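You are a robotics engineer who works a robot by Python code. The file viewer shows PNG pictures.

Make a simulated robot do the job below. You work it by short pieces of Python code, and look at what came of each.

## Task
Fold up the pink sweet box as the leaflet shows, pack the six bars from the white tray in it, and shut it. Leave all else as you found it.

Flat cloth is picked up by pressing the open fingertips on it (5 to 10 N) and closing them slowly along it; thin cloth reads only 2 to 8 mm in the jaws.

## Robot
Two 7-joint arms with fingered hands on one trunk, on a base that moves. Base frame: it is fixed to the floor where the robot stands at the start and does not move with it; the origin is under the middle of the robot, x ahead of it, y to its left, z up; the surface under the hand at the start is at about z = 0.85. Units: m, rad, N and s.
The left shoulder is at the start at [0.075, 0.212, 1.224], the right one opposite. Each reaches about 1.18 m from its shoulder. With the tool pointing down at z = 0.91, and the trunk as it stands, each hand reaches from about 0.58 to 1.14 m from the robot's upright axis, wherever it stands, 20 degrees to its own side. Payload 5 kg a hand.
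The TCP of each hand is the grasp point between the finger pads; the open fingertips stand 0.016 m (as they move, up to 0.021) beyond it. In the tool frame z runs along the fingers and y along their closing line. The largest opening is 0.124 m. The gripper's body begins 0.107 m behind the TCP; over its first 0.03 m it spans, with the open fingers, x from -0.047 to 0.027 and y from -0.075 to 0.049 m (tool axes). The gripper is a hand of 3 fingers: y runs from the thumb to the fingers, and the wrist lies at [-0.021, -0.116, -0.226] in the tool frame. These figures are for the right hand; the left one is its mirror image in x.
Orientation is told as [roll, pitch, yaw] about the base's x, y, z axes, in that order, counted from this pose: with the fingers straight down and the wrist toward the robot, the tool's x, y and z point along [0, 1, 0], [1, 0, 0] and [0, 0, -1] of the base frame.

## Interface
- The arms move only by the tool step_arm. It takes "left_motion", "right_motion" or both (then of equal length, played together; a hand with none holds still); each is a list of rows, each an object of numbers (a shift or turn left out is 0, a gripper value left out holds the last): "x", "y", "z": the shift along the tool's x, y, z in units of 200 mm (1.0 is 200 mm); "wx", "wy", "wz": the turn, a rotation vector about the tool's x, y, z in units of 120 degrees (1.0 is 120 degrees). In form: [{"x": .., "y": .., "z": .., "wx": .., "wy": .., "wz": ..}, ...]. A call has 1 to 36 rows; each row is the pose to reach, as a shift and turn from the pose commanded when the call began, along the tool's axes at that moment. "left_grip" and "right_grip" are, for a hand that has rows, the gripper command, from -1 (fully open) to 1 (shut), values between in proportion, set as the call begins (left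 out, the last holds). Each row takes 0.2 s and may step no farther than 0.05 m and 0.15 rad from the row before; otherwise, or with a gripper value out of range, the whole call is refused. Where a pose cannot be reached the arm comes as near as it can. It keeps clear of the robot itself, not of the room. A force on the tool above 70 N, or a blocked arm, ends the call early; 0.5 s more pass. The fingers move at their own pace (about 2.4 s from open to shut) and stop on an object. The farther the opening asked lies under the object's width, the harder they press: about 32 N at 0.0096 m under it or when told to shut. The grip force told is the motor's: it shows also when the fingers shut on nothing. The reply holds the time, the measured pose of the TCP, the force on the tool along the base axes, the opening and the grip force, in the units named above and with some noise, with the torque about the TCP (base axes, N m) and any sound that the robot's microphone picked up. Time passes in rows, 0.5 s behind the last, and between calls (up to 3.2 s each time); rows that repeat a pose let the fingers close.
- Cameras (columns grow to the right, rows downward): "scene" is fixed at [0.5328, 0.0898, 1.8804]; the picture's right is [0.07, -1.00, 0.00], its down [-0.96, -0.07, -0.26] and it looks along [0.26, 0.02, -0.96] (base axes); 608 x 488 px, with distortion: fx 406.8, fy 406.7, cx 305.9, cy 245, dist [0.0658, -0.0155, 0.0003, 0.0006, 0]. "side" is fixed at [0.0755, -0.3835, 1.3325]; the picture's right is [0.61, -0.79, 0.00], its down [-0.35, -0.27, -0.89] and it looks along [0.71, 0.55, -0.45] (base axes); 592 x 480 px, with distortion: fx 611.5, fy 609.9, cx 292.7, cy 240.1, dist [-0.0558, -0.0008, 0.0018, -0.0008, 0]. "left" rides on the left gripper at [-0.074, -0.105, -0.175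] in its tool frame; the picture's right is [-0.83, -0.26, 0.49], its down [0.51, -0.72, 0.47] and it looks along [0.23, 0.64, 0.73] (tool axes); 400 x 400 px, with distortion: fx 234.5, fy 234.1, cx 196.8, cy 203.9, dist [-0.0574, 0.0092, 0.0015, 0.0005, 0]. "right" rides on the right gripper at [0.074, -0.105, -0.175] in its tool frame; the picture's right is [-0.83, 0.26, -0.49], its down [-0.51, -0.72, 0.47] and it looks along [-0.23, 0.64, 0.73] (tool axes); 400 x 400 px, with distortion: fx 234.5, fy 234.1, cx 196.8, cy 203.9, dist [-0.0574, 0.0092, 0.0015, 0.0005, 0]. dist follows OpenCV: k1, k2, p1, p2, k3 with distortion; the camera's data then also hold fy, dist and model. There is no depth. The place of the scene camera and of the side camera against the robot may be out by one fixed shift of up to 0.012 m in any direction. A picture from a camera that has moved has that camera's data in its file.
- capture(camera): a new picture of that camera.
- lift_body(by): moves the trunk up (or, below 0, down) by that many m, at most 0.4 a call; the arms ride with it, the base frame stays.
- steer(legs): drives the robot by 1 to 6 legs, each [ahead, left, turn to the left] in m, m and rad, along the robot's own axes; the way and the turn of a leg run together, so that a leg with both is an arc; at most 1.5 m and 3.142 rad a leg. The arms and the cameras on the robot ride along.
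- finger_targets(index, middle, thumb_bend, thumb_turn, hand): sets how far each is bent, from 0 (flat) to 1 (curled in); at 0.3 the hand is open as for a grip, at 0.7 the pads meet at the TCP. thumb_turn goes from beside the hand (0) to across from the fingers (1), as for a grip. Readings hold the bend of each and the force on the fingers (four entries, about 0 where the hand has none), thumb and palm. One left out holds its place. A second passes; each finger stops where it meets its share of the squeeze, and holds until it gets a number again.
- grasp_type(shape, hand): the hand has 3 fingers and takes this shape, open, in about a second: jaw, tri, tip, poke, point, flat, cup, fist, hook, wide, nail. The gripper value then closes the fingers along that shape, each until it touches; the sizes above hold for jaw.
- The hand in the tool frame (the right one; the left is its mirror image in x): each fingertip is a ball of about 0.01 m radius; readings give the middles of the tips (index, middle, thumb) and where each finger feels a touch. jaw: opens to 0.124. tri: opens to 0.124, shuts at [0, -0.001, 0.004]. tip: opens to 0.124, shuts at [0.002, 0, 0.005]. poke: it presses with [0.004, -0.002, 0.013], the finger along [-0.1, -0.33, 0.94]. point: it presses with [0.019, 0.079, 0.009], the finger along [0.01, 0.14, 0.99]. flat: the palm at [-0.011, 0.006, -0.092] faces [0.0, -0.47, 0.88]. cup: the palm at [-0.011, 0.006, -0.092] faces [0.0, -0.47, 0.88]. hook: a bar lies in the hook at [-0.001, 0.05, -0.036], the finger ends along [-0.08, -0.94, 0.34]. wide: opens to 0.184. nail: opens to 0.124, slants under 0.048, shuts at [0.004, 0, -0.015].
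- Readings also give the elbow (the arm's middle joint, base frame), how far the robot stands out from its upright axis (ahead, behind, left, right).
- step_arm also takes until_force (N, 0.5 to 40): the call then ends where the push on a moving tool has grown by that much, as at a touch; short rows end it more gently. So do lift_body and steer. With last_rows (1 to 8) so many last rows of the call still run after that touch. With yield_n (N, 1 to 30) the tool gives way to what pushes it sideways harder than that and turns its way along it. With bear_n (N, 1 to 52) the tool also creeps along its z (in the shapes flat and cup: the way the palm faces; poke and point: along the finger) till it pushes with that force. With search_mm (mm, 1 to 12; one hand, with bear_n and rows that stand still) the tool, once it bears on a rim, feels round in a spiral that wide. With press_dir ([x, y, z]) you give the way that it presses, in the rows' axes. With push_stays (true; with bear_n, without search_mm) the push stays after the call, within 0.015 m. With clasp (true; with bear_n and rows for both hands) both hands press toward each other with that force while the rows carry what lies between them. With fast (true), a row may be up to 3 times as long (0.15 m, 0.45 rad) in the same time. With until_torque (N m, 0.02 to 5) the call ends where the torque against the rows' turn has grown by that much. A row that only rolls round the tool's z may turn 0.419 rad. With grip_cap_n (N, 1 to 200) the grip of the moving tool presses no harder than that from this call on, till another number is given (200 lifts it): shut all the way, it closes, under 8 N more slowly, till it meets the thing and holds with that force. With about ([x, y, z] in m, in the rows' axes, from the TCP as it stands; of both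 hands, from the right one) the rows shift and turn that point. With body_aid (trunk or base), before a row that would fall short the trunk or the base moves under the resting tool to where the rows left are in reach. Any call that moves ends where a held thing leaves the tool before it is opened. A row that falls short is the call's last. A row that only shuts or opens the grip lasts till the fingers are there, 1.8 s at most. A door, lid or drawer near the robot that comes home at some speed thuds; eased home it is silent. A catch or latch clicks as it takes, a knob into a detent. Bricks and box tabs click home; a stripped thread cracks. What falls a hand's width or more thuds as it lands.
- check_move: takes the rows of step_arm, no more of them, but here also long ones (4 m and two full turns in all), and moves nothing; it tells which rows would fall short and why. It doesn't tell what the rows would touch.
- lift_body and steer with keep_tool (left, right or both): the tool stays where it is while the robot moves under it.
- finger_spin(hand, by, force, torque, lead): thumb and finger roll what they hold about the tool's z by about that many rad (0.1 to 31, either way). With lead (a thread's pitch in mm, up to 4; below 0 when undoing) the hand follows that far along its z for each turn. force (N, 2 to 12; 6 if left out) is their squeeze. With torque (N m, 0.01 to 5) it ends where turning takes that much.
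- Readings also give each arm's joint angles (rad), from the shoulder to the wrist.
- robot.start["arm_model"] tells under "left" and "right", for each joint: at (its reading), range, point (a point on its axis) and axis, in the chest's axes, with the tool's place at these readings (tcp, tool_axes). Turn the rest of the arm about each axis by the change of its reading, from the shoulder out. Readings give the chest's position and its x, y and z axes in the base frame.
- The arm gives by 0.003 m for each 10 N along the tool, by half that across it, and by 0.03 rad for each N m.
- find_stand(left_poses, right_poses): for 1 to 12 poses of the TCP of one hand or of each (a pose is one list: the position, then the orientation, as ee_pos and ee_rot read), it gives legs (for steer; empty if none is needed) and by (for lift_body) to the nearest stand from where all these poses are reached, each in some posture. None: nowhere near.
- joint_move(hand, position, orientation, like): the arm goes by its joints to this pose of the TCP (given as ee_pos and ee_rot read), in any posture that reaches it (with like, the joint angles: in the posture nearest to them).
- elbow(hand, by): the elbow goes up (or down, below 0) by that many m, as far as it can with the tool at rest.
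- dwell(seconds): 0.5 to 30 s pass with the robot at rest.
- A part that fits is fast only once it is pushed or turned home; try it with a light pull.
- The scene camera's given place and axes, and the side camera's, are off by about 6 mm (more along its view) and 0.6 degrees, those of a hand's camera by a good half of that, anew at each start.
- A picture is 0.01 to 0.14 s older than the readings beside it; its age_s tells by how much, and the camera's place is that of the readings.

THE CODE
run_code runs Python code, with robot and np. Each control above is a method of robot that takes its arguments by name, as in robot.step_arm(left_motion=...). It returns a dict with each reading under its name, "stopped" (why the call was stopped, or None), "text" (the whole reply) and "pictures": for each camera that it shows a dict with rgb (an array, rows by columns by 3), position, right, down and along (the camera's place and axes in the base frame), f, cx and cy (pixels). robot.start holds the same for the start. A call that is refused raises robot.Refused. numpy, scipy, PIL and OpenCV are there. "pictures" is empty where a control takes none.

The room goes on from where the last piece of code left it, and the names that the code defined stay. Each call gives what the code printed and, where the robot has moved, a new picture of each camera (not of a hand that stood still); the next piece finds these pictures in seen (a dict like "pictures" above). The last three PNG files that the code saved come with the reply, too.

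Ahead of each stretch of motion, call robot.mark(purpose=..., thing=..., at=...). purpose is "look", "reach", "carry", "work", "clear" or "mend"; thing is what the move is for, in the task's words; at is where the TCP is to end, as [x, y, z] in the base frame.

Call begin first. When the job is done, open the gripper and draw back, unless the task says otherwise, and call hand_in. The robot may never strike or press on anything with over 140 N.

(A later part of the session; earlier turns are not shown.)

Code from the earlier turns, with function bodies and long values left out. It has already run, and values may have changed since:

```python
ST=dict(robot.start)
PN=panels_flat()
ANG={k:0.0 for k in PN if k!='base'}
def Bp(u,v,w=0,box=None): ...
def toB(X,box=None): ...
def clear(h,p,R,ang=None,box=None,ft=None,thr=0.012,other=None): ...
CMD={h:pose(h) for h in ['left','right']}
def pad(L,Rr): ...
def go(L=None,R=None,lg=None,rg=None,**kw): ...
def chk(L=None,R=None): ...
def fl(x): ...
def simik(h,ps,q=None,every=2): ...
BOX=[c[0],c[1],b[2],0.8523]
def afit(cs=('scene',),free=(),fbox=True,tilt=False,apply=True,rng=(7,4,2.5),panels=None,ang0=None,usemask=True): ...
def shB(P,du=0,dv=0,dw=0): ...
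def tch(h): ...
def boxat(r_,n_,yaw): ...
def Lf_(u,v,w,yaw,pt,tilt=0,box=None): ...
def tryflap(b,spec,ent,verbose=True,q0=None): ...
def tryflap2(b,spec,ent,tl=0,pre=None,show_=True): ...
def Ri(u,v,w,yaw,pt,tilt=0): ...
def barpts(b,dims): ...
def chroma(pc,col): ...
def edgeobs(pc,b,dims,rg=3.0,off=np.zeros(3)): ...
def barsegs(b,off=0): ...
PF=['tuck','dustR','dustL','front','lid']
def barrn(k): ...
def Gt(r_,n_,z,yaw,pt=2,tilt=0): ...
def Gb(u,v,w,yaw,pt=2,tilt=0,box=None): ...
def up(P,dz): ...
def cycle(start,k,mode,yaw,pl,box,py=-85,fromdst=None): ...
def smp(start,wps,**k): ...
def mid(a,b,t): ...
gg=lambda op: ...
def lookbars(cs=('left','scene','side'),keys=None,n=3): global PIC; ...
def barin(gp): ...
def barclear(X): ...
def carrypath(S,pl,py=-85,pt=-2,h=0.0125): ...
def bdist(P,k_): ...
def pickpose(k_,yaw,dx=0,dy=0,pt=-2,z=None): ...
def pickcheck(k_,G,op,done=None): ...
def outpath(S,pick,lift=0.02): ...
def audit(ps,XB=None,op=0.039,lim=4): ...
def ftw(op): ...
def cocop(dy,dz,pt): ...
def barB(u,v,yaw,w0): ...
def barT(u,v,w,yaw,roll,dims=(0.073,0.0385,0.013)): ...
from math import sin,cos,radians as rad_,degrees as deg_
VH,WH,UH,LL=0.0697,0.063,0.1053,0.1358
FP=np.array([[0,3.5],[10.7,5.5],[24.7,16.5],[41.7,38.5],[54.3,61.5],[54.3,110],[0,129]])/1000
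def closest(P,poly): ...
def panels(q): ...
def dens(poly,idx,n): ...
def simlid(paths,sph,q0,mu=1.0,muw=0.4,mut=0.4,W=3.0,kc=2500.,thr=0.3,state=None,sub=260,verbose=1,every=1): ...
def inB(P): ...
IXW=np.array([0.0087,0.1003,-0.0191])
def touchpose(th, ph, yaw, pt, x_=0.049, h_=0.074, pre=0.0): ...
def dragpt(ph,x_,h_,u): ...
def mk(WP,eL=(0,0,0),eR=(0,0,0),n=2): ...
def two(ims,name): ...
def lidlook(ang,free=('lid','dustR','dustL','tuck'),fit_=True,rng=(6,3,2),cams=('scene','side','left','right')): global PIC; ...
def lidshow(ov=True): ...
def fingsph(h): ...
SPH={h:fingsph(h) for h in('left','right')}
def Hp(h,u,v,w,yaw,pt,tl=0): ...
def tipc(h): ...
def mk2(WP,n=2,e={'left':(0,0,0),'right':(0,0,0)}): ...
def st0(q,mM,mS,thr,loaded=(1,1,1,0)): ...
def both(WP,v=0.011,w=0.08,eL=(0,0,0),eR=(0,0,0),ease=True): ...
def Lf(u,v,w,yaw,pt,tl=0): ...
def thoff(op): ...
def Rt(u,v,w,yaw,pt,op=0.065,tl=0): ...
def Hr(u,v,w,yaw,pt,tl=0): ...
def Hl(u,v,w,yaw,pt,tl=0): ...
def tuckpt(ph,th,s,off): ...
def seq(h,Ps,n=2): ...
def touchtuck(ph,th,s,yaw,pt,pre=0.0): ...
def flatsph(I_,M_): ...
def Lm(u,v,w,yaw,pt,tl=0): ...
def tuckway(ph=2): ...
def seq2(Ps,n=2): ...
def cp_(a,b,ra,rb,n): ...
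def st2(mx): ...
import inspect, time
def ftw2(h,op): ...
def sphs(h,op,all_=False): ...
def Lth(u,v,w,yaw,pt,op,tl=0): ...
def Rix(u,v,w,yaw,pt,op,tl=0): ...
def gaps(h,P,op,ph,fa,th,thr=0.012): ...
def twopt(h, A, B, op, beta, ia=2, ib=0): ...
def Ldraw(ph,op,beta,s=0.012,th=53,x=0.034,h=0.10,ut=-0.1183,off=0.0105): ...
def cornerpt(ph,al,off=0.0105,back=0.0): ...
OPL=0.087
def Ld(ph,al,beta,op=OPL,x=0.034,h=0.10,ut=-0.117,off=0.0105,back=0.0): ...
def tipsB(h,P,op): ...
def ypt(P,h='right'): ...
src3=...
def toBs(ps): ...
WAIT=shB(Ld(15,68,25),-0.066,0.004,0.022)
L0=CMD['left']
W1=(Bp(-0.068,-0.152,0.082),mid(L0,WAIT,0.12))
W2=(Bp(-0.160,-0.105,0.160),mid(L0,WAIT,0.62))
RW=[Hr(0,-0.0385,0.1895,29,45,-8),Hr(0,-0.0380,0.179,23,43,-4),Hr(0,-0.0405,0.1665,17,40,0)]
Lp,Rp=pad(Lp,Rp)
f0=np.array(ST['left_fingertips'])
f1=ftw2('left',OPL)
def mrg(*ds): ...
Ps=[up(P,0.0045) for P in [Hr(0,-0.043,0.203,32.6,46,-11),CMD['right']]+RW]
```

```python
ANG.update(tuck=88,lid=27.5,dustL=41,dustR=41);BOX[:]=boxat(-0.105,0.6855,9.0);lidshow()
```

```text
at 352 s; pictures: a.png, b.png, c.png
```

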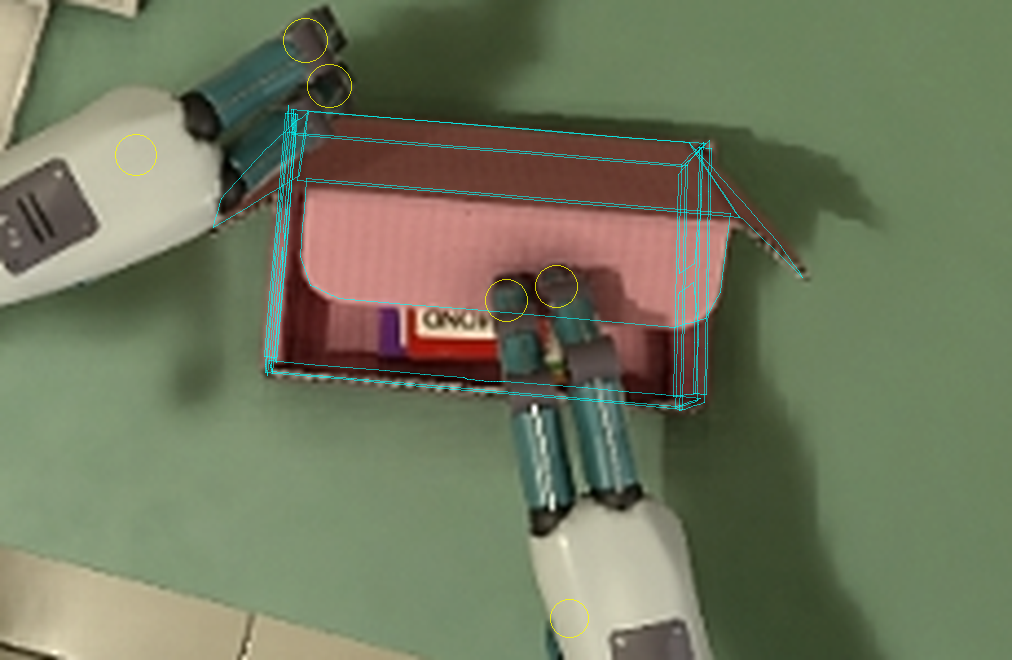

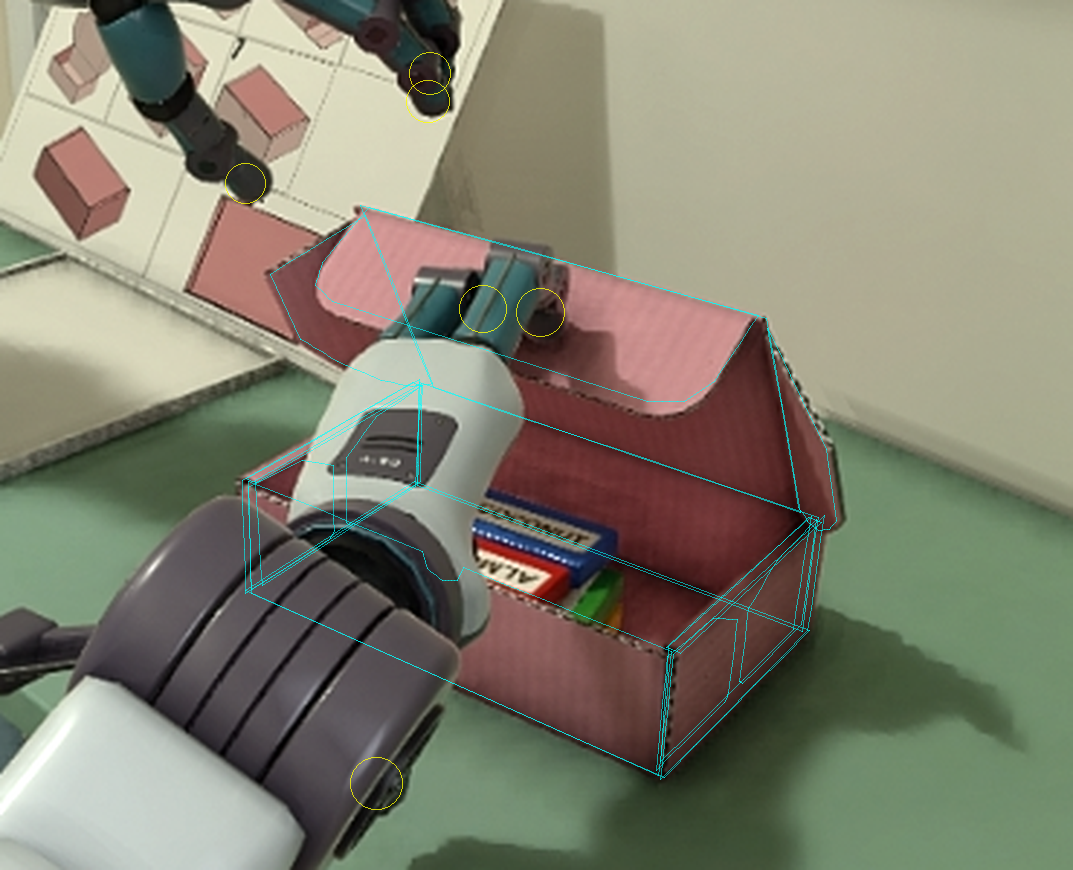

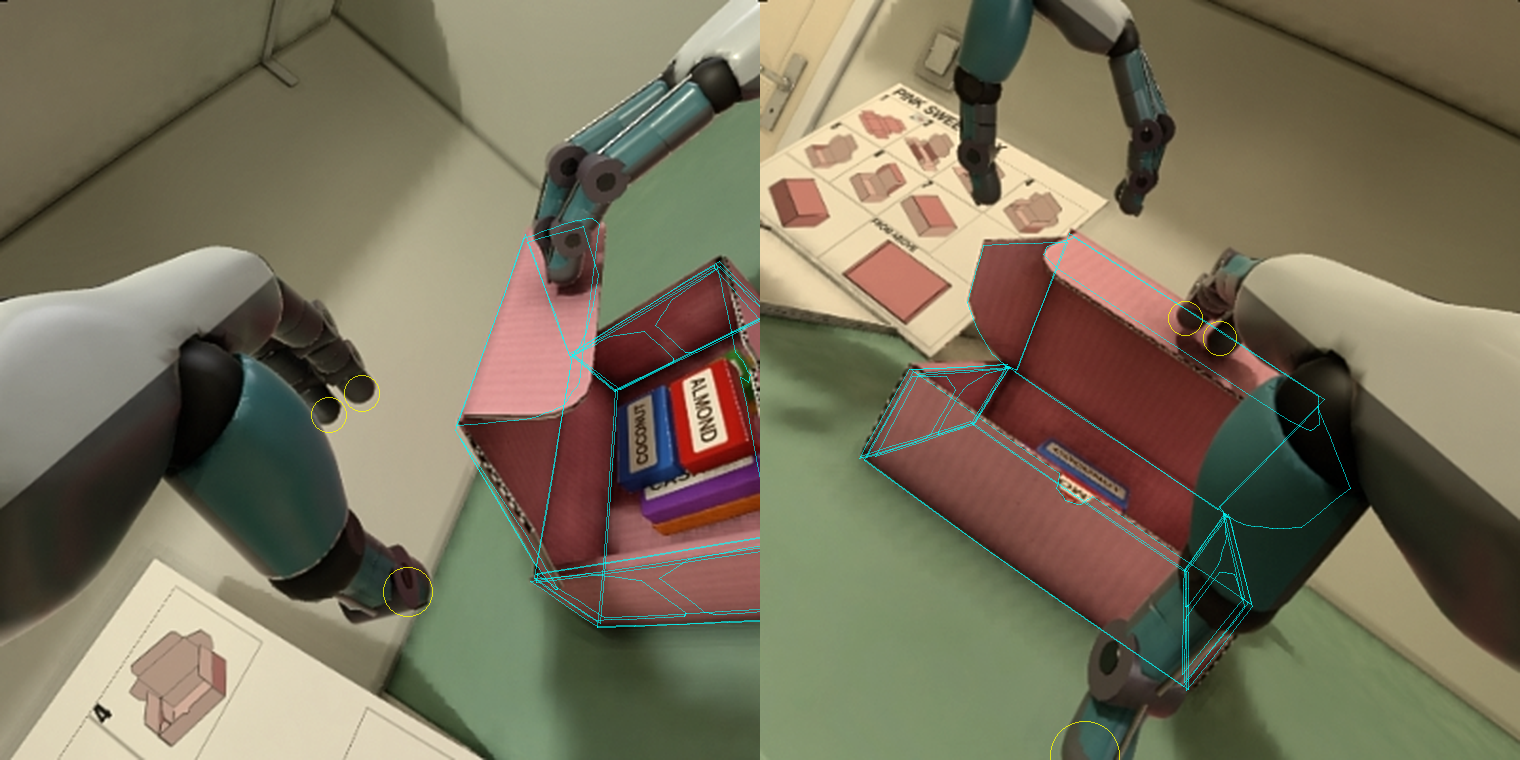

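```python
BOX[:]=boxat(-0.1043,0.6855,9.05)
RW=[Hr(0.001,-0.040,0.190,16,39,0)+(0.007,),Hr(0.006,-0.035,0.213,14,37,1)+(0.008,),Hr(0.030,-0.028,0.240,11,33,3)+(0.016,),Hr(0.120,-0.008,0.248,5,26,7)+(0.032,),Hr(0.176,0.024,0.212,1,20,10)+(0.03,),Hr(0.176,0.028,0.160,0,18,10)+(0.022,)]
Rp=smp(CMD['right'],RW,v=0.03,w=0.10);print(len(Rp))
for A_ in(dict(lid=10,tuck=45,dustL=43,dustR=43),dict(lid=24,tuck=50,dustL=43,dustR=43)):
    print([ (i,c) for i,P in enumerate(Rp) if i>7 for c in [clear('right',*P,ang={**ANG,**A_},thr=0.015,other=CMD['left'])] if c])
    print(clear('left',*CMD['left'],ang={**ANG,**A_},thr=0.03))
simik('right',Rp,every=5)
```

```text
18
[(8, {'middle-tuck': 10.8}), (9, {'middle-tuck': 11.5}), (10, {'index-tuck': 14.9, 'middle-tuck': 10.7})]
{'index-lid': 19.7, 'index-tuck': 12.3, 'middle-tuck': 29.4, 'index-dustL': 28.3, 'thumb-dustL': 29.6}
[]
{}
0 [ 0.11  0.32  0.    2.1   0.79 -0.68 -0.42] 0.0002 el 0.12 -0.03 0.90 {}
5 [ 0.15  0.28  0.03  2.17  0.69 -0.82 -0.32] 0.0 el 0.10 -0.01 0.90 {}
10 [ 0.28  0.29  0.12  2.22  0.61 -1.13 -0.11] 0.0 el 0.11 0.05 0.90 {}
15 [ 0.4   0.36  0.18  1.98  0.65 -1.24 -0.05] 0.0 el 0.14 0.10 0.93 {}
17 [ 0.38  0.35  0.17  1.95  0.64 -1.21 -0.06] 0.0001 el 0.14 0.10 0.92 {}
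at 352 s; pictures: none, as the robot has not moved
```

```python
robot.mark(purpose='reach',thing='right dust flap of the pink sweet box',at=fl(Rp[-1][0]))
r=go(None,Rp)
lidlook({'tuck':48,'lid':15,'dustL':43,'dustR':43},rng=(10,6,3,2))
print({k:round(float(ANG[k]),1) for k in('lid','tuck','dustL','dustR')},BOX)
```

```text
t 356.6 stopped: None
  * right joints allow a turn about the tool's z of: [2.618, -3.491]
  left tipsB [[-93, 44, 225], [-106, 63, 232], [-184, 16, 172]] F [1.3, 0.0, 0.1] ff [0.0, 0.0, 0.0, 0.0, 0.1, 0.1] op 0.0865 err [ 0.7 -0.1 -0.8] elbow rnz -0.78 0.31 1.21
  right tipsB [[176, 31, 158], [201, 31, 153], [175, -163, 95]] F [0.0, 0.1, 0.8] ff [0.0, 0.0, 0.1, 0.0, 0.0, 0.0] op 0.1832 err [ 1.8 -1.3 -1.8] elbow rnz 0.14 0.10 0.92
box r -0.1035 n 0.6838 yaw 9.0 [0.8523] {'lid': 5.9, 'dustR': 38.8, 'dustL': 40.7, 'tuck': 88.8} n 226 med res 0.60 {'sc.tuck': 28, 'sc.dustR': 17, 'sc.lid': 27, 'si.tuck': 5, 'si.dustR': 1, 'si.dustL': 17, 'si.lid': 1, 'le.tuck': 4, 'le.dustR': 15, 'le.dustL': 19, 'le.lid': 4, 'ri.dustR': 21, 'ri.lid': 2}
{'lid': 5.9, 'tuck': 88.8, 'dustL': 40.7, 'dustR': 38.8} [np.float64(0.6915151457080917), np.float64(-0.007189882518194842), np.float64(-0.0042106850086944024), 0.8523]
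at 357 s; pictures: scene, right, side, a.png, b.png, c.png
```

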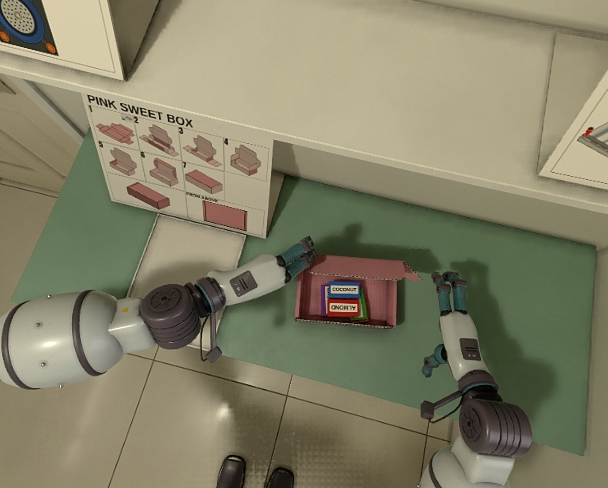

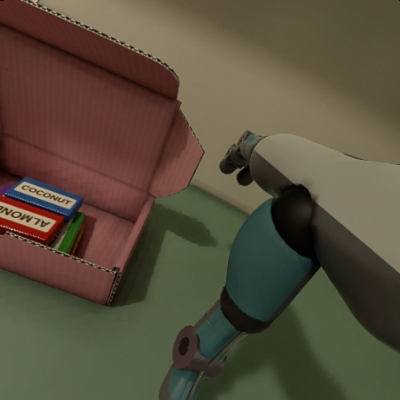

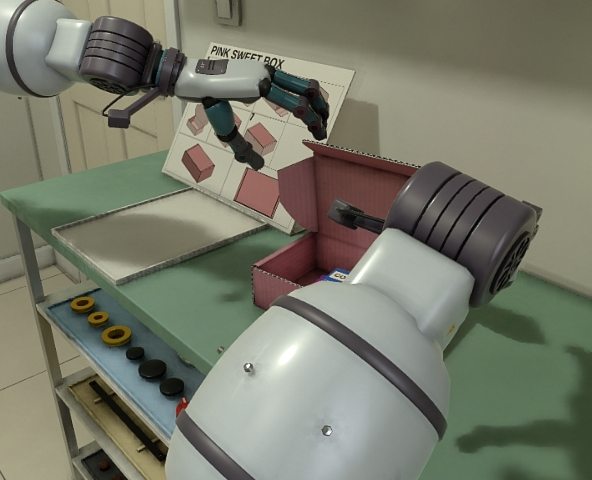

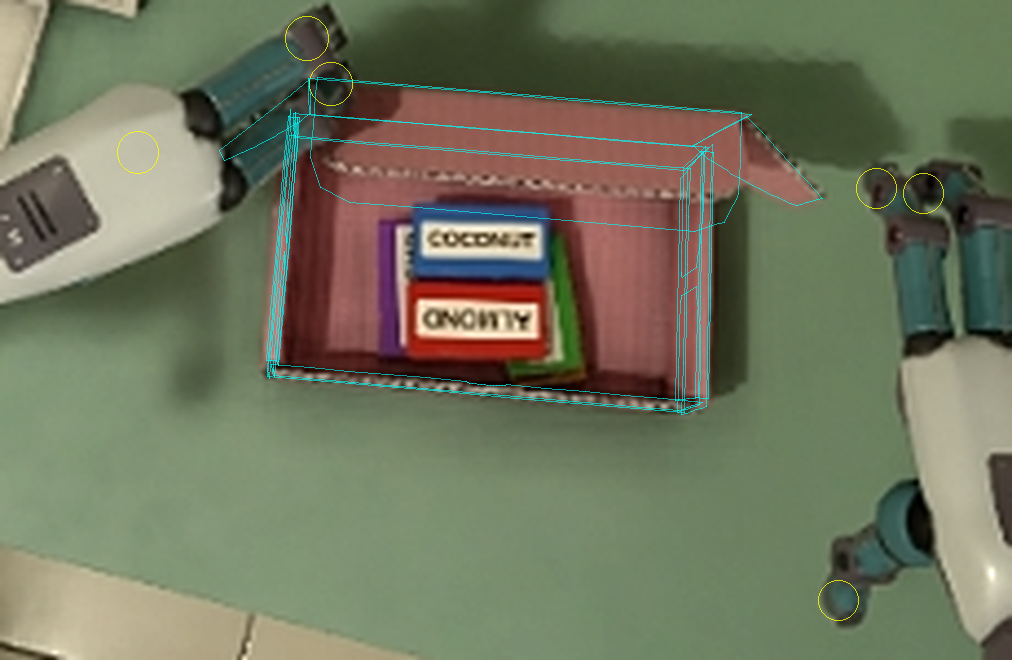

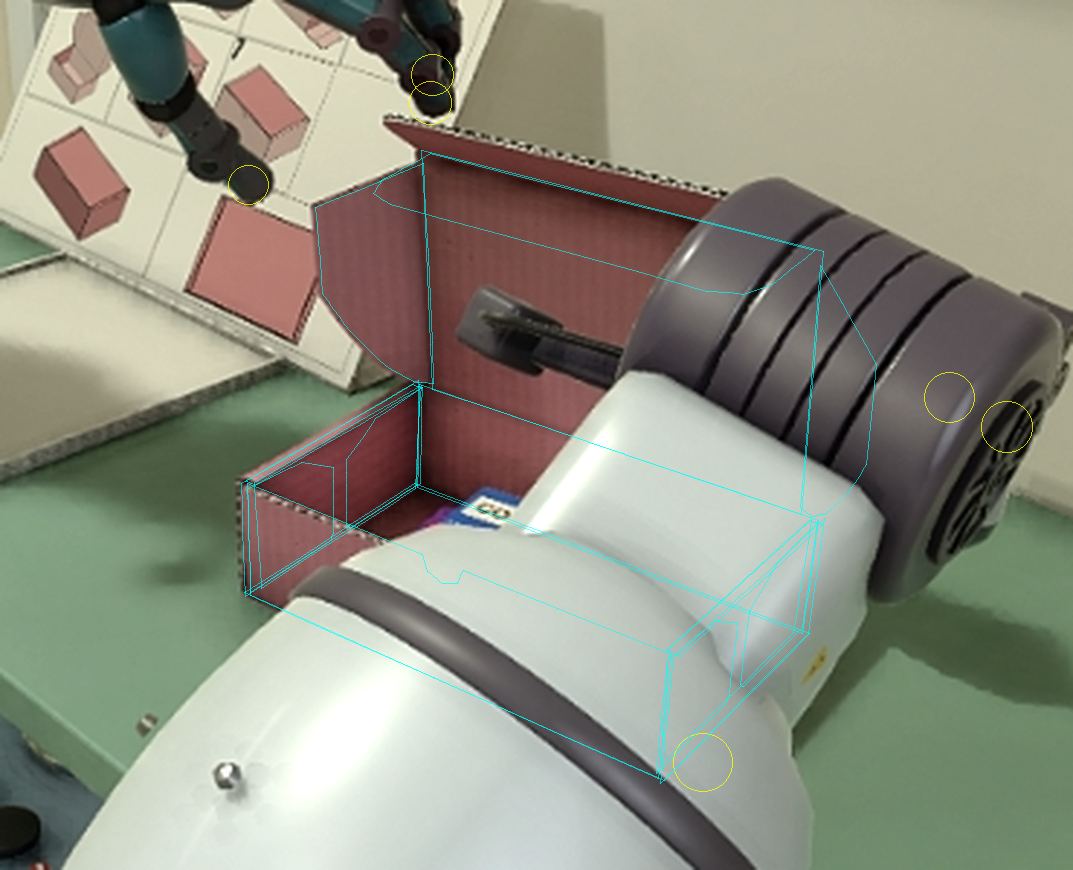

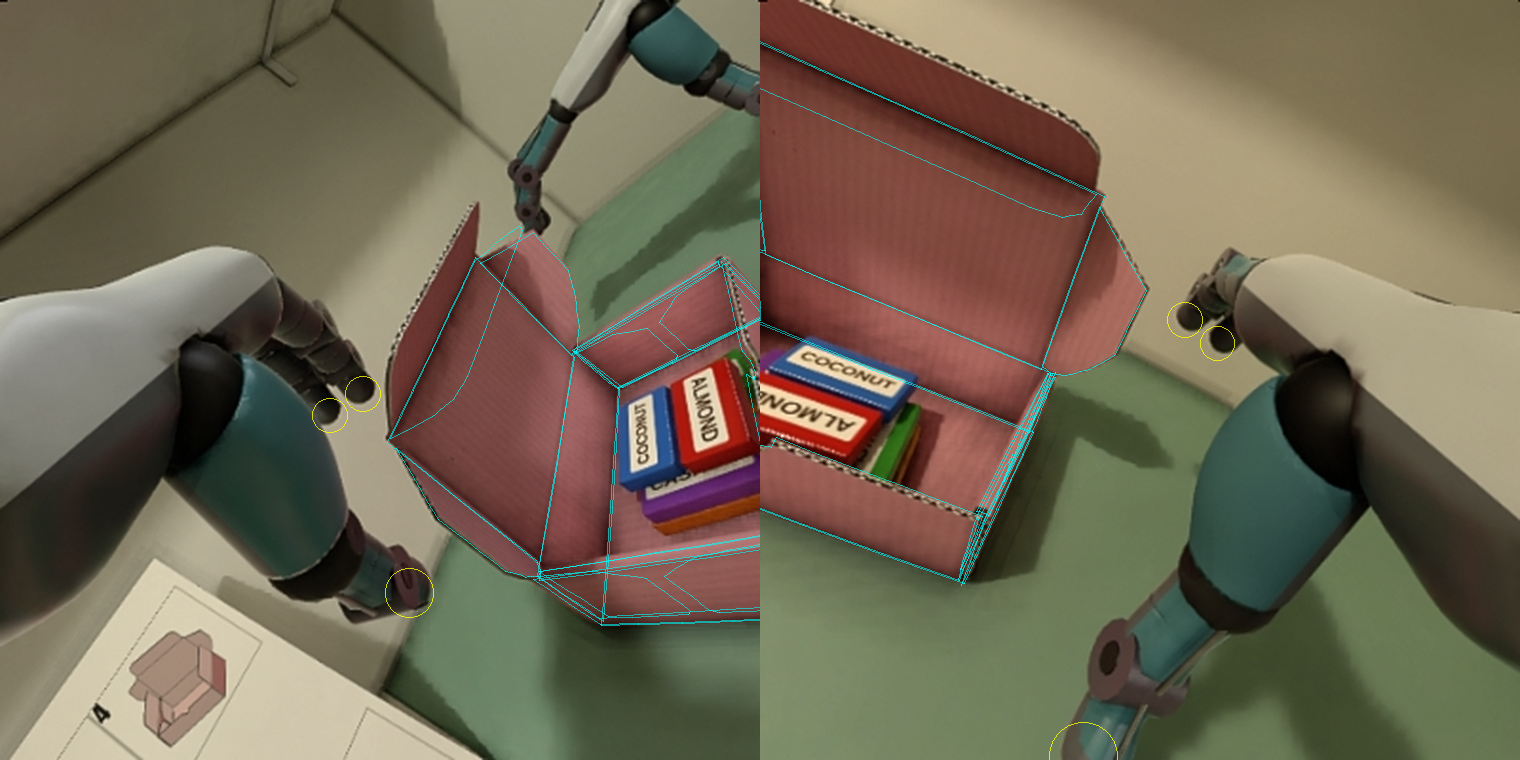

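```python
ANG.update(tuck=45,lid=6,dustL=40.5,dustR=39.5);BOX[:]=boxat(-0.1043,0.6855,9.05)
print(PF,list(PN))
body=[k for k in PN if k not in PF]
afit(('scene','left','right'),free=(),rng=(4,3,2),panels=body,usemask=False,apply=False)
afit(('scene',),free=(),rng=(4,3,2),panels=body,usemask=False,apply=False)
afit(('left',),free=(),rng=(4,3,2),panels=body,usemask=False,apply=False)
afit(('right',),free=(),rng=(4,3,2),panels=body,usemask=False,apply=False)
afit(('scene','side','left','right'),free=('lid','dustR','dustL'),fbox=False,rng=(3,2),panels=['lid','dustR','dustL'],usemask=False)
lidshow()
```

```text
['tuck', 'dustR', 'dustL', 'front', 'lid'] ['base', 'front', 'back', 'lid', 'tuck', 'dustR', 'earBR', 'earFR', 'sideR', 'spineR', 'innerR', 'dustL', 'earBL', 'earFL', 'sideL', 'spineL', 'innerL']
box r -0.1035 n 0.6868 yaw 8.0 [0.8523] {} n 263 med res 1.48 {}
box r -0.1008 n 0.6891 yaw 9.0 [0.8523] {} n 98 med res 0.32 {}
box r -0.1040 n 0.6862 yaw 9.8 [0.8523] {} n 82 med res 2.06 {}
box r -0.1020 n 0.6843 yaw 8.6 [0.8523] {} n 72 med res 0.38 {}
box r -0.1043 n 0.6855 yaw 9.1 [0.8523] {'lid': 6.7, 'dustR': 38.6, 'dustL': 41.7} n 131 med res 0.80 {'sc.lid': 27, 'sc.dustR': 18, 'si.lid': 1, 'si.dustR': 1, 'si.dustL': 17, 'le.lid': 4, 'le.dustR': 22, 'le.dustL': 18, 'ri.lid': 2, 'ri.dustR': 21}
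at 357 s; pictures: a.png, b.png, c.png
```

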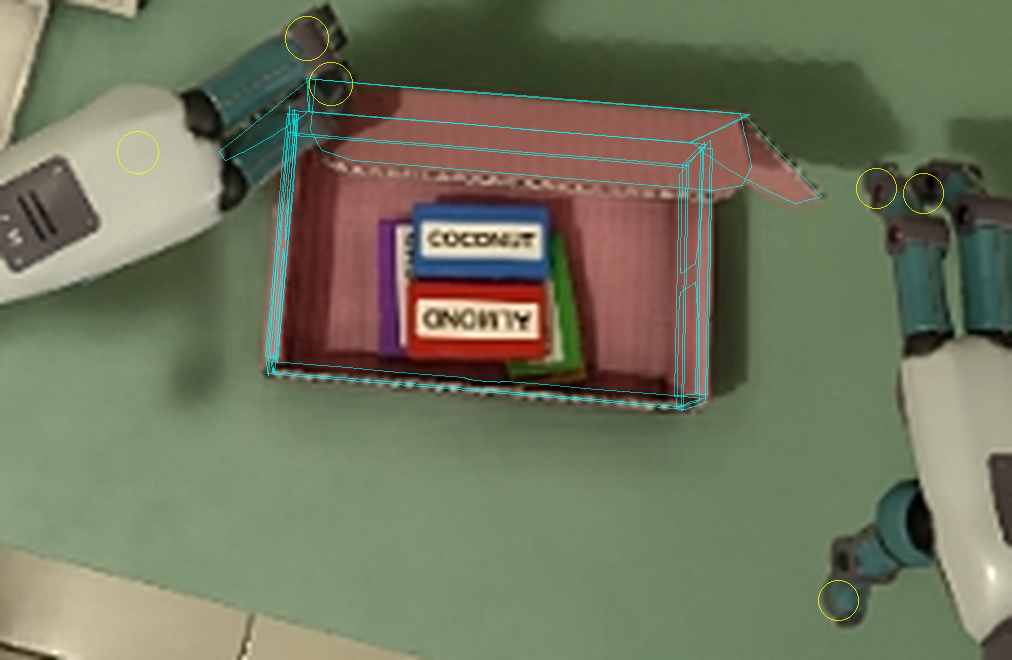

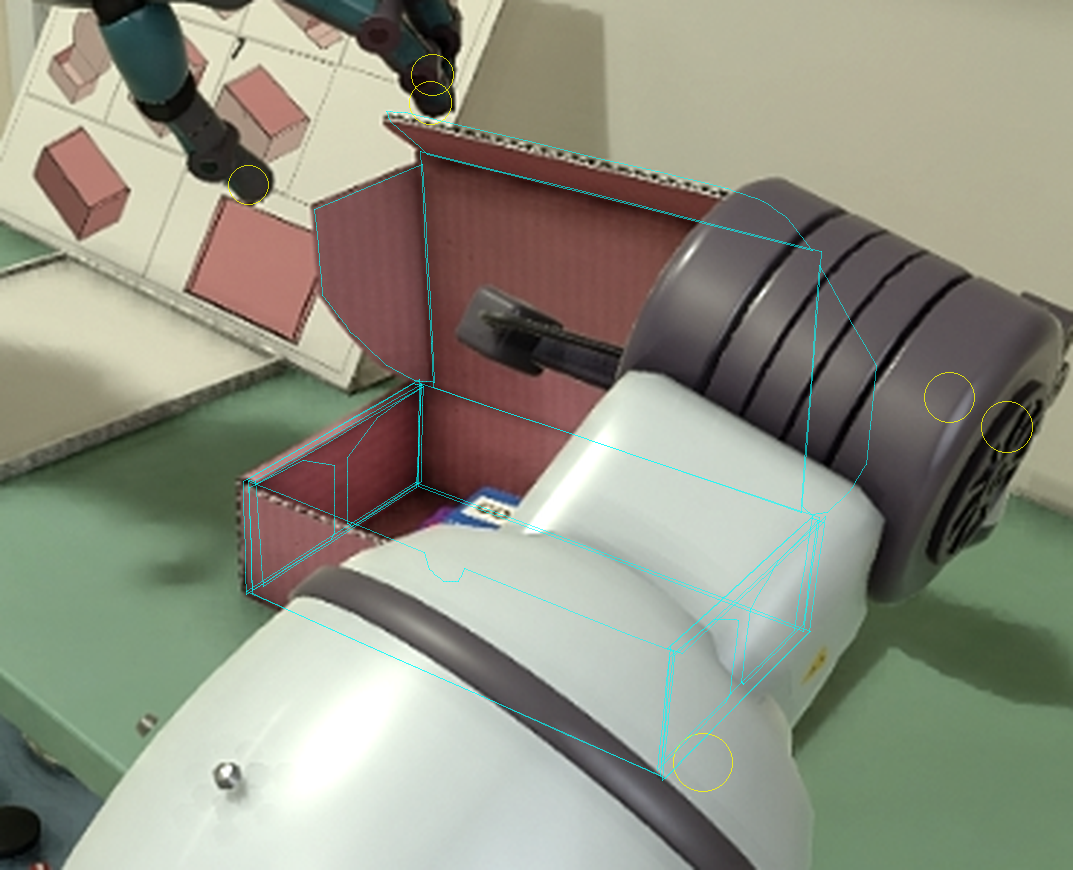

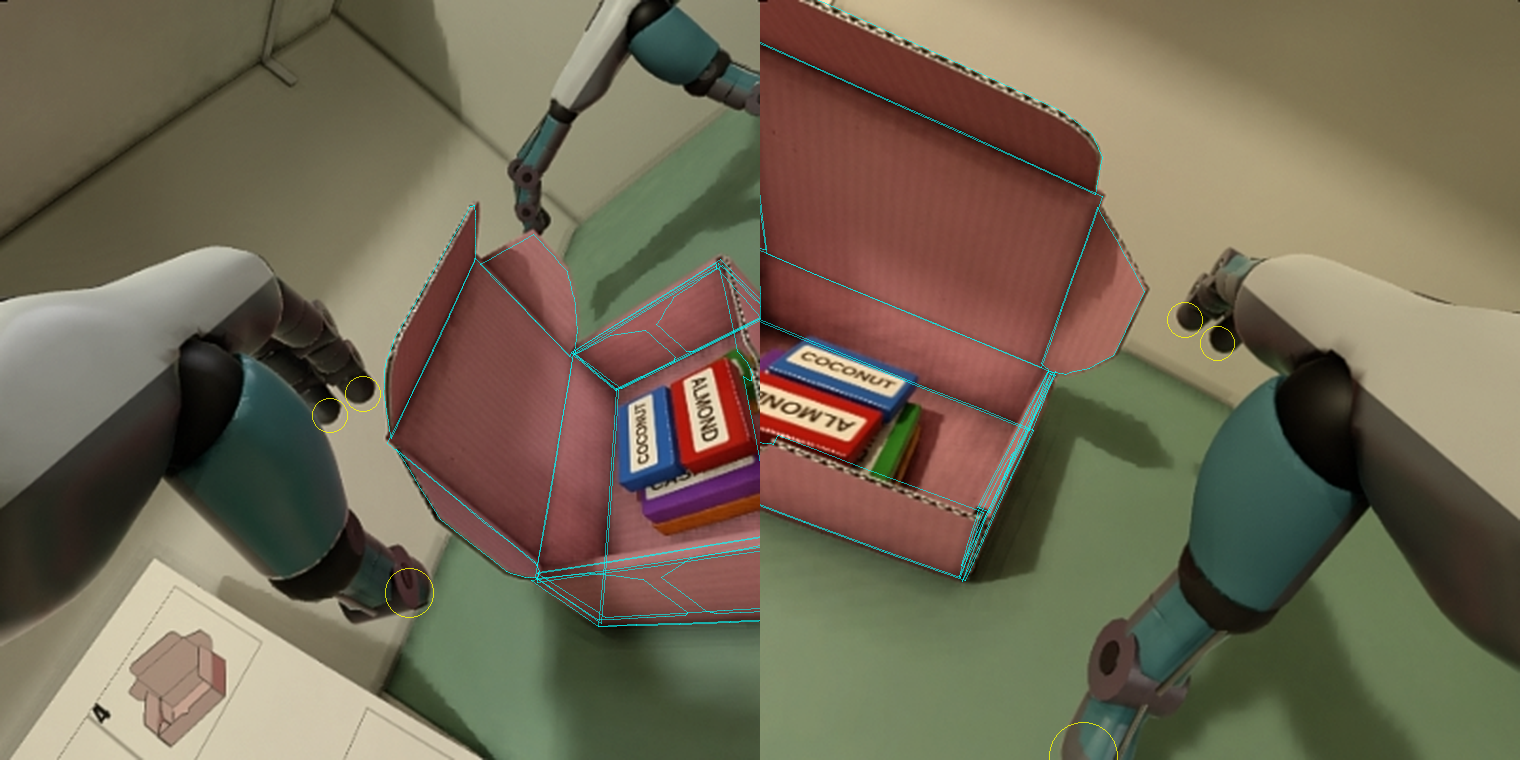

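```python
ANG.update(tuck=47);BOX[:]=boxat(-0.1043,0.6850,9.05)
Ed=np.vstack([np.linspace(FP[i],FP[i+1],60) for i in range(5)])
for a in(40,50,60,70,75,80,83,85,86,87):
    for ph in np.arange(0,90,0.25):
        u=UH+Ed[:,0]*cos(rad_(a))+0.00115*sin(rad_(a));w=WH+Ed[:,1]*cos(rad_(ph))-Ed[:,0]*sin(rad_(a))*sin(rad_(ph))
        if((u>0.109)&(u<0.121)&(w<0.0648)).any(): break
    print(a,ph,end=' | ')
print()
i0=src3.index("            def Y(t)");i1=src3.index("            br=nb;vel")
src4=src3[:i0]+"            M=np.minimum(np.array(KK)*(an-np.array(RS)),CAP);st['fr']=np.clip(st['fr']+dq[3:]*3,-Lc*3e-5,Lc*3e-5);Q[3:]-=M+st['fr'];Q[3]+=0.02*sin(q[3])-(0 if phmax is None else 12*max(0,q[3]-rad_(phmax)))\n"+src3[i1:]
src4=src4.replace('def simlid3(','def simlid4(').replace('phmax=None):','phmax=None,KK=(0.003,0.0019,0.0019,0.0057),RS=(6,41,39,47),CAP=(0.28,0.1,0.1,0.28)):')
exec(src4)
SL=sphs('left',OPL)[1]
def Lf(ph,ut,x,h,pi,al,beta,off):
    A=np.array(dragpt(ph,x,h,ut));v,w=cornerpt(pi,al,off);f=ftw2('left',OPL);D=np.linalg.norm(f[0]-f[2]);du=np.sqrt(D*D-(v-A[1])**2-(w-A[2])**2)
    return twopt('left',A,(ut+du,v,w),OPL,beta)
def design(dph=0,uL=-0.1168,uR=0.1140):
    # (lid angle for the flap contact, |u| excess, x, h)
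    K=[(7,0.040,0.020,0.092),(12,0.028,0.028,0.092),(18,0.017,0.033,0.092),(20,0.008,0.035,0.094),(21,0.0,0.035,0.097),(30,0,0.035,0.10),(40,0,0.035,0.10),(50,0,0.034,0.102),(58,0,0.033,0.104)]
    I=[(7,54,0.020),(11,58,0.016),(16,63,0.014),(19,66,0.0125),(21,68,0.0105),(30,68,0.0095),(40,68,0.009),(50,66,0.009),(58,64,0.009)]
    L=[Lf(k[0],uL-k[1]*1.05,k[2],k[3],i[0],i[1],25,i[2]) for k,i in zip(K,I)]
    R=[Hr(*dragpt(k[0],k[2],k[3],uR+k[1]),0,np.interp(k[0],[21,58],[18,15]),10) for k in K]
    return L,R
LW,RW=design()
for P,Q in zip(LW,RW): print(np.round(tipsB('left',P,OPL)*1000).astype(int).tolist(),ypt(P,'left'),np.round(toB(Q[0]+Q[1]@IXW)*1000))
t0=time.time()
_=simlid4({'left':seq2([CMD['left']]+LW,2),'right':seq2([CMD['right']]+RW,2)},{'left':SL,'right':SPH['right']},np.r_[0,0,0,np.radians([6.7,41,39,47])],mu=0.3,mut=0.38,W=2.7,state=st2([50,88,88,92]))
print(time.time()-t0)
```

```text
40 27.0 | 50 23.5 | 60 21.25 | 70 19.75 | 75 19.25 | 80 25.0 | 83 29.25 | 85 35.0 | 86 39.25 | 87 45.25 | 
[[-73, 65, 214], [-87, 84, 221], [-159, 39, 152]] [ 54.2  39.7 -17.4] [154.  39. 152.]
[[-62, 52, 210], [-77, 71, 217], [-146, 23, 147]] [ 52.1  40.1 -17.3] [142.  23. 147.]
[[-53, 39, 206], [-68, 57, 213], [-135, 10, 140]] [ 51.3  42.  -16.6] [131.  10. 140.]
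[[-41, 31, 203], [-55, 50, 210], [-125, 5, 139]] [ 54.   40.5 -17.1] [122.   5. 139.]
[[-28, 25, 200], [-41, 45, 207], [-117, 2, 141]] [ 57.7  37.4 -18.1] [114.   2. 141.]
[[-26, 5, 189], [-37, 26, 197], [-117, -11, 132]] [ 62.3  36.7 -18.4] [114. -11. 132.]
[[-25, -14, 175], [-34, 7, 183], [-117, -21, 117]] [ 67.6  37.2 -18.2] [114. -21. 117.]
[[-24, -31, 159], [-31, -8, 166], [-117, -30, 103]] [ 72.7  35.8 -18.6] [114. -30. 103.]
[[-22, -42, 143], [-27, -19, 151], [-117, -36, 90]] [ 76.5  34.  -19.2] [114. -36.  90.]
1 box 0.0 0.0 0.0 lid 7 dL 41 dR 39 tk 47 {'l': ([0.0, 0.0, 0.0], None), 'r': ([0.0, 0.0, 0.0], None)}
2 box 0.0 0.0 0.0 lid 7 dL 41 dR 39 tk 47 {'l': ([0.0, 0.0, 0.0], None), 'r': ([0.0, 0.0, 0.0], None)}
3 box 0.0 0.0 0.0 lid 7 dL 41 dR 39 tk 47 {'l': ([0.0, 0.0, 0.0], None), 'r': ([0.0, 0.0, 0.0], None)}
4 box -0.0 -0.0 0.0 lid 9 dL 44 dR 46 tk 47 {'l': ([0.1, -0.0, 0.0], ('dL', 31, [54.0, 101.0])), 'r': ([-0.3, -0.0, -0.1], ('dR', 5, [54.0, 110.0]))}
5 box -0.0 -0.1 -0.0 lid 11 dL 51 dR 53 tk 47 {'l': ([0.3, -0.1, 0.0], ('dL', 31, [54.0, 102.0])), 'r': ([-0.4, -0.1, -0.0], ('dR', 4, [50.0, 112.0]))}
6 box -0.0 -0.1 -0.0 lid 14 dL 57 dR 59 tk 47 {'l': ([0.6, -0.2, 0.0], ('dL', 32, [45.0, 91.0])), 'r': ([-0.7, -0.2, 0.0], ('dR', 4, [47.0, 113.0]))}
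7 box -0.1 -0.2 0.0 lid 17 dL 66 dR 67 tk 47 {'l': ([1.1, -0.3, 0.1], ('dL', 32, [44.0, 91.0])), 'r': ([-1.3, -0.3, 0.1], ('dR', 0, [42.0, 91.0]))}
8 box -0.2 -1.0 -0.0 lid 17 dL 73 dR 73 tk 47 {'l': ([1.5, -0.4, 0.3], ('dL', 32, [42.0, 91.0])), 'r': ([-1.6, -0.4, 0.2], ('dR', 0, [41.0, 91.0]))}
9 box -0.2 -1.7 -0.1 lid 18 dL 79 dR 79 tk 47 {'l': ([2.1, -0.4, -0.5], ('tk', 10, [-41.0, 1.0])), 'r': ([-2.0, -0.2, 0.4], ('dR', 0, [40.0, 92.0]))}
10 box -0.2 -1.7 -0.1 lid 19 dL 84 dR 85 tk 47 {'l': ([2.8, -0.4, -1.0], ('tk', 10, [-34.0, 0.0])), 'r': ([-2.5, 0.1, 0.6], ('dR', 0, [37.0, 94.0]))}
11 box -0.1 -1.6 -0.0 lid 21 dL 91 dR 91 tk 47 {'l': ([3.6, -0.5, -1.3], ('tk', 10, [-28.0, 0.0])), 'r': ([-3.0, 0.4, 0.9], ('dR', 0, [34.0, 96.0]))}
12 box -0.2 -1.7 -0.0 lid 26 dL 91 dR 91 tk 47 {'l': ([3.4, -0.6, -0.9], ('tk', 10, [-27.0, 0.0])), 'r': ([-3.0, 0.1, 0.9], ('dR', 0, [33.0, 97.0]))}
13 box 0.0 -2.6 0.0 lid 30 dL 91 dR 91 tk 47 {'l': ([3.2, -0.7, -0.8], ('tk', 10, [-26.0, 0.0])), 'r': ([-3.1, -0.0, 0.9], ('dR', 0, [33.0, 99.0]))}
14 box 0.0 -2.3 0.0 lid 35 dL 90 dR 91 tk 47 {'l': ([3.1, -0.2, -1.5], ('tk', 10, [-25.0, 0.0])), 'r': ([-3.1, 0.7, 0.5], ('dR', 0, [32.0, 98.0]))}
15 box 0.0 -2.5 0.0 lid 40 dL 90 dR 91 tk 47 {'l': ([3.2, -0.7, -0.8], ('tk', 10, [-25.0, 0.0])), 'r': ([-3.1, 0.3, 0.6], ('dR', 0, [33.0, 99.0]))}
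16 box 0.1 -2.6 0.1 lid 45 dL 90 dR 91 tk 47 {'l': ([3.4, -0.9, -1.0], ('tk', 10, [-24.0, 0.0])), 'r': ([-3.2, 0.1, 0.9], ('dR', 0, [32.0, 99.0]))}
17 box 0.2 -3.6 0.1 lid 50 dL 90 dR 91 tk 47 {'l': ([3.4, -0.9, -1.1], ('tk', 10, [-24.0, 0.0])), 'r': ([-3.2, -0.0, 0.9], ('dR', 0, [32.0, 99.0]))}
18 box 0.2 -4.0 0.2 lid 54 dL 90 dR 91 tk 47 {'l': ([3.3, -0.9, -1.2], ('tk', 10, [-23.0, 0.0])), 'r': ([-3.3, -0.1, 1.0], ('dR', 0, [32.0, 100.0]))}
19 box 0.3 -4.8 0.2 lid 58 dL 90 dR 92 tk 47 {'l': ([3.4, -0.9, -1.4], ('tk', 10, [-22.0, 0.0])), 'r': ([-3.3, -0.1, 1.0], ('dR', 0, [31.0, 100.0]))}
10.636621952056885
at 357 s; pictures: none, as the robot has not moved
```

```python
def design(uL=-0.1162,uR=0.1130):
    K=[(7,0.040,0.018,0.092),(11,0.029,0.026,0.092),(15,0.018,0.032,0.092),(17,0.009,0.035,0.094),(18,0.0,0.036,0.097),(24,0,0.036,0.099),(32,0,0.036,0.10),(41,0,0.036,0.10),(50,0,0.035,0.102),(58,0,0.034,0.104)]
    I=[(7,54,0.020),(10,57,0.017),(13,60,0.015),(16,63,0.014),(18,65,0.0115),(24,68,0.0095),(32,69,0.009),(41,70,0.009),(50,70,0.009),(58,68,0.009)]
    L=[Lf(k[0],uL-k[1]*1.05,k[2],k[3],i[0],i[1],25,i[2]) for k,i in zip(K,I)]
    R=[Hr(*dragpt(k[0],k[2],k[3],uR+k[1]),0,np.interp(k[0],[21,58],[18,15]),10) for k in K]
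    return L,R
LW,RW=design()
import io,contextlib
def run4(LW,RW,q0=None,show=(7,10,-1),**k):
    b=io.StringIO()
    with contextlib.redirect_stdout(b): out=simlid4({'left':seq2([CMD['left']]+LW,2),'right':seq2([CMD['right']]+RW,2)},{'left':SL,'right':SPH['right']},np.r_[0,0,0,np.radians([6.7,41,39,47])] if q0 is None else q0,W=2.7,state=st2([50,88,88,92]),**k)
    ls=b.getvalue().strip().split('\n')
    for i in show: print('   ',ls[i])
    return out
for k in[dict(mu=0.2,mut=0.3),dict(mu=0.6,mut=0.35,muw=0.6),dict(mu=0.3,mut=0.35,KK=(0.0057,0.0019,0.0019,0.0057)),dict(mu=0.3,mut=0.35,q0=np.r_[0.002,0.003,0.01,np.radians([6.7,41,39,47])]),dict(mu=0.3,mut=0.35,q0=np.r_[-0.002,-0.004,-0.01,np.radians([6.7,41,39,47])])]:
    print(k);run4(LW,RW,**k)
```

```text
{'mu': 0.2, 'mut': 0.3}
    8 box -0.6 -4.6 0.0 lid 23 dL 61 dR 60 tk 47 {'l': ([1.3, -0.4, -0.1], ('dL', 32, [28.0, 94.0])), 'r': ([-1.4, -0.5, -0.1], ('dR', 0, [27.0, 94.0]))}
    11 box 0.2 -27.5 -0.4 lid 29 dL 54 dR 52 tk 47 {'l': ([1.5, -0.5, -0.5], ('dL', 32, [2.0, 89.0])), 'r': ([-1.2, -0.5, -0.6], ('dR', 8, [5.0, 127.0]))}
    21 box 8.2 -81.9 -6.6 lid 46 dL 48 dR 35 tk 47 {'l': ([1.6, -1.2, -1.7], ('dL', 32, [22.0, 46.0])), 'r': ([-1.2, -0.6, -2.0], ('dR', 17, [8.0, 126.0]))}
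{'mu': 0.6, 'mut': 0.35, 'muw': 0.6}
    8 box -0.2 -1.1 0.0 lid 12 dL 73 dR 74 tk 47 {'l': ([1.4, -0.3, -0.0], ('dL', 32, [44.0, 90.0])), 'r': ([-1.6, -0.4, 0.6], ('dR', 0, [43.0, 90.0]))}
    11 box 5.9 -2.6 0.2 lid 16 dL 83 dR 102 tk 47 {'l': ([4.5, -0.4, -4.3], ('tk', 10, [-34.0, 1.0])), 'r': ([-2.8, 0.7, 1.9], ('dR', 0, [35.0, 95.0]))}
    21 box 0.8 -5.5 5.0 lid 57 dL 87 dR 99 tk 47 {'l': ([3.6, -1.3, -4.5], ('tk', 10, [-26.0, 0.0])), 'r': ([-4.4, 1.2, 2.9], ('tk', 10, [101.0, 27.0]))}
{'mu': 0.3, 'mut': 0.35, 'KK': (0.0057, 0.0019, 0.0019, 0.0057)}
    8 box -0.2 -1.5 -0.1 lid 14 dL 71 dR 72 tk 47 {'l': ([1.5, -0.3, 0.2], ('dL', 32, [41.0, 92.0])), 'r': ([-1.7, -0.4, 0.0], ('dR', 0, [39.0, 92.0]))}
    11 box -0.4 -4.0 -0.1 lid 16 dL 92 dR 92 tk 47 {'l': ([3.6, -0.6, -1.7], ('tk', 10, [-28.0, 0.0])), 'r': ([-3.0, 0.4, 0.9], ('dR', 0, [34.0, 95.0]))}
    21 box 0.2 -6.8 0.1 lid 57 dL 91 dR 93 tk 47 {'l': ([3.5, -1.2, -2.4], ('tk', 10, [-22.0, 0.0])), 'r': ([-3.2, -0.1, 1.1], ('dR', 0, [32.0, 98.0]))}
{'mu': 0.3, 'mut': 0.35, 'q0': array([0.002 , 0.003 , 0.01  , 0.1169, 0.7156, 0.6807, 0.8203])}
    8 box 1.2 1.2 0.5 lid 16 dL 69 dR 74 tk 47 {'l': ([1.4, -0.3, 0.1], ('dL', 32, [40.0, 93.0])), 'r': ([-1.8, -0.4, 0.2], ('dR', 0, [39.0, 94.0]))}
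    11 box 0.6 -2.7 0.2 lid 17 dL 91 dR 93 tk 47 {'l': ([3.5, -0.5, -1.5], ('tk', 10, [-29.0, 0.0])), 'r': ([-2.9, 0.4, 0.9], ('dR', 0, [36.0, 96.0]))}
    21 box 1.0 -5.3 0.5 lid 57 dL 89 dR 95 tk 47 {'l': ([3.3, -0.9, -1.5], ('tk', 10, [-23.0, 0.0])), 'r': ([-3.2, -0.1, 1.1], ('dR', 0, [32.0, 100.0]))}
{'mu': 0.3, 'mut': 0.35, 'q0': array([-0.002 , -0.004 , -0.01  ,  0.1169,  0.7156,  0.6807,  0.8203])}
    8 box -1.9 -4.2 -0.5 lid 16 dL 71 dR 66 tk 47 {'l': ([1.7, -0.4, 0.3], ('dL', 32, [36.0, 92.0])), 'r': ([-1.4, -0.1, -0.1], ('dR', 5, [40.0, 115.0]))}
    11 box -1.6 -9.8 -0.4 lid 15 dL 94 dR 90 tk 47 {'l': ([3.6, -0.6, -0.3], ('tk', 10, [-27.0, 0.0])), 'r': ([-3.2, 0.2, 1.0], ('dR', 0, [31.0, 92.0]))}
    21 box -1.3 -11.7 -0.4 lid 56 dL 94 dR 90 tk 47 {'l': ([3.4, -0.8, -0.7], ('dL', 32, [31.0, 94.0])), 'r': ([-3.3, -0.3, 0.0], ('dR', 0, [31.0, 92.0]))}
at 357 s; pictures: none, as the robot has not moved
```

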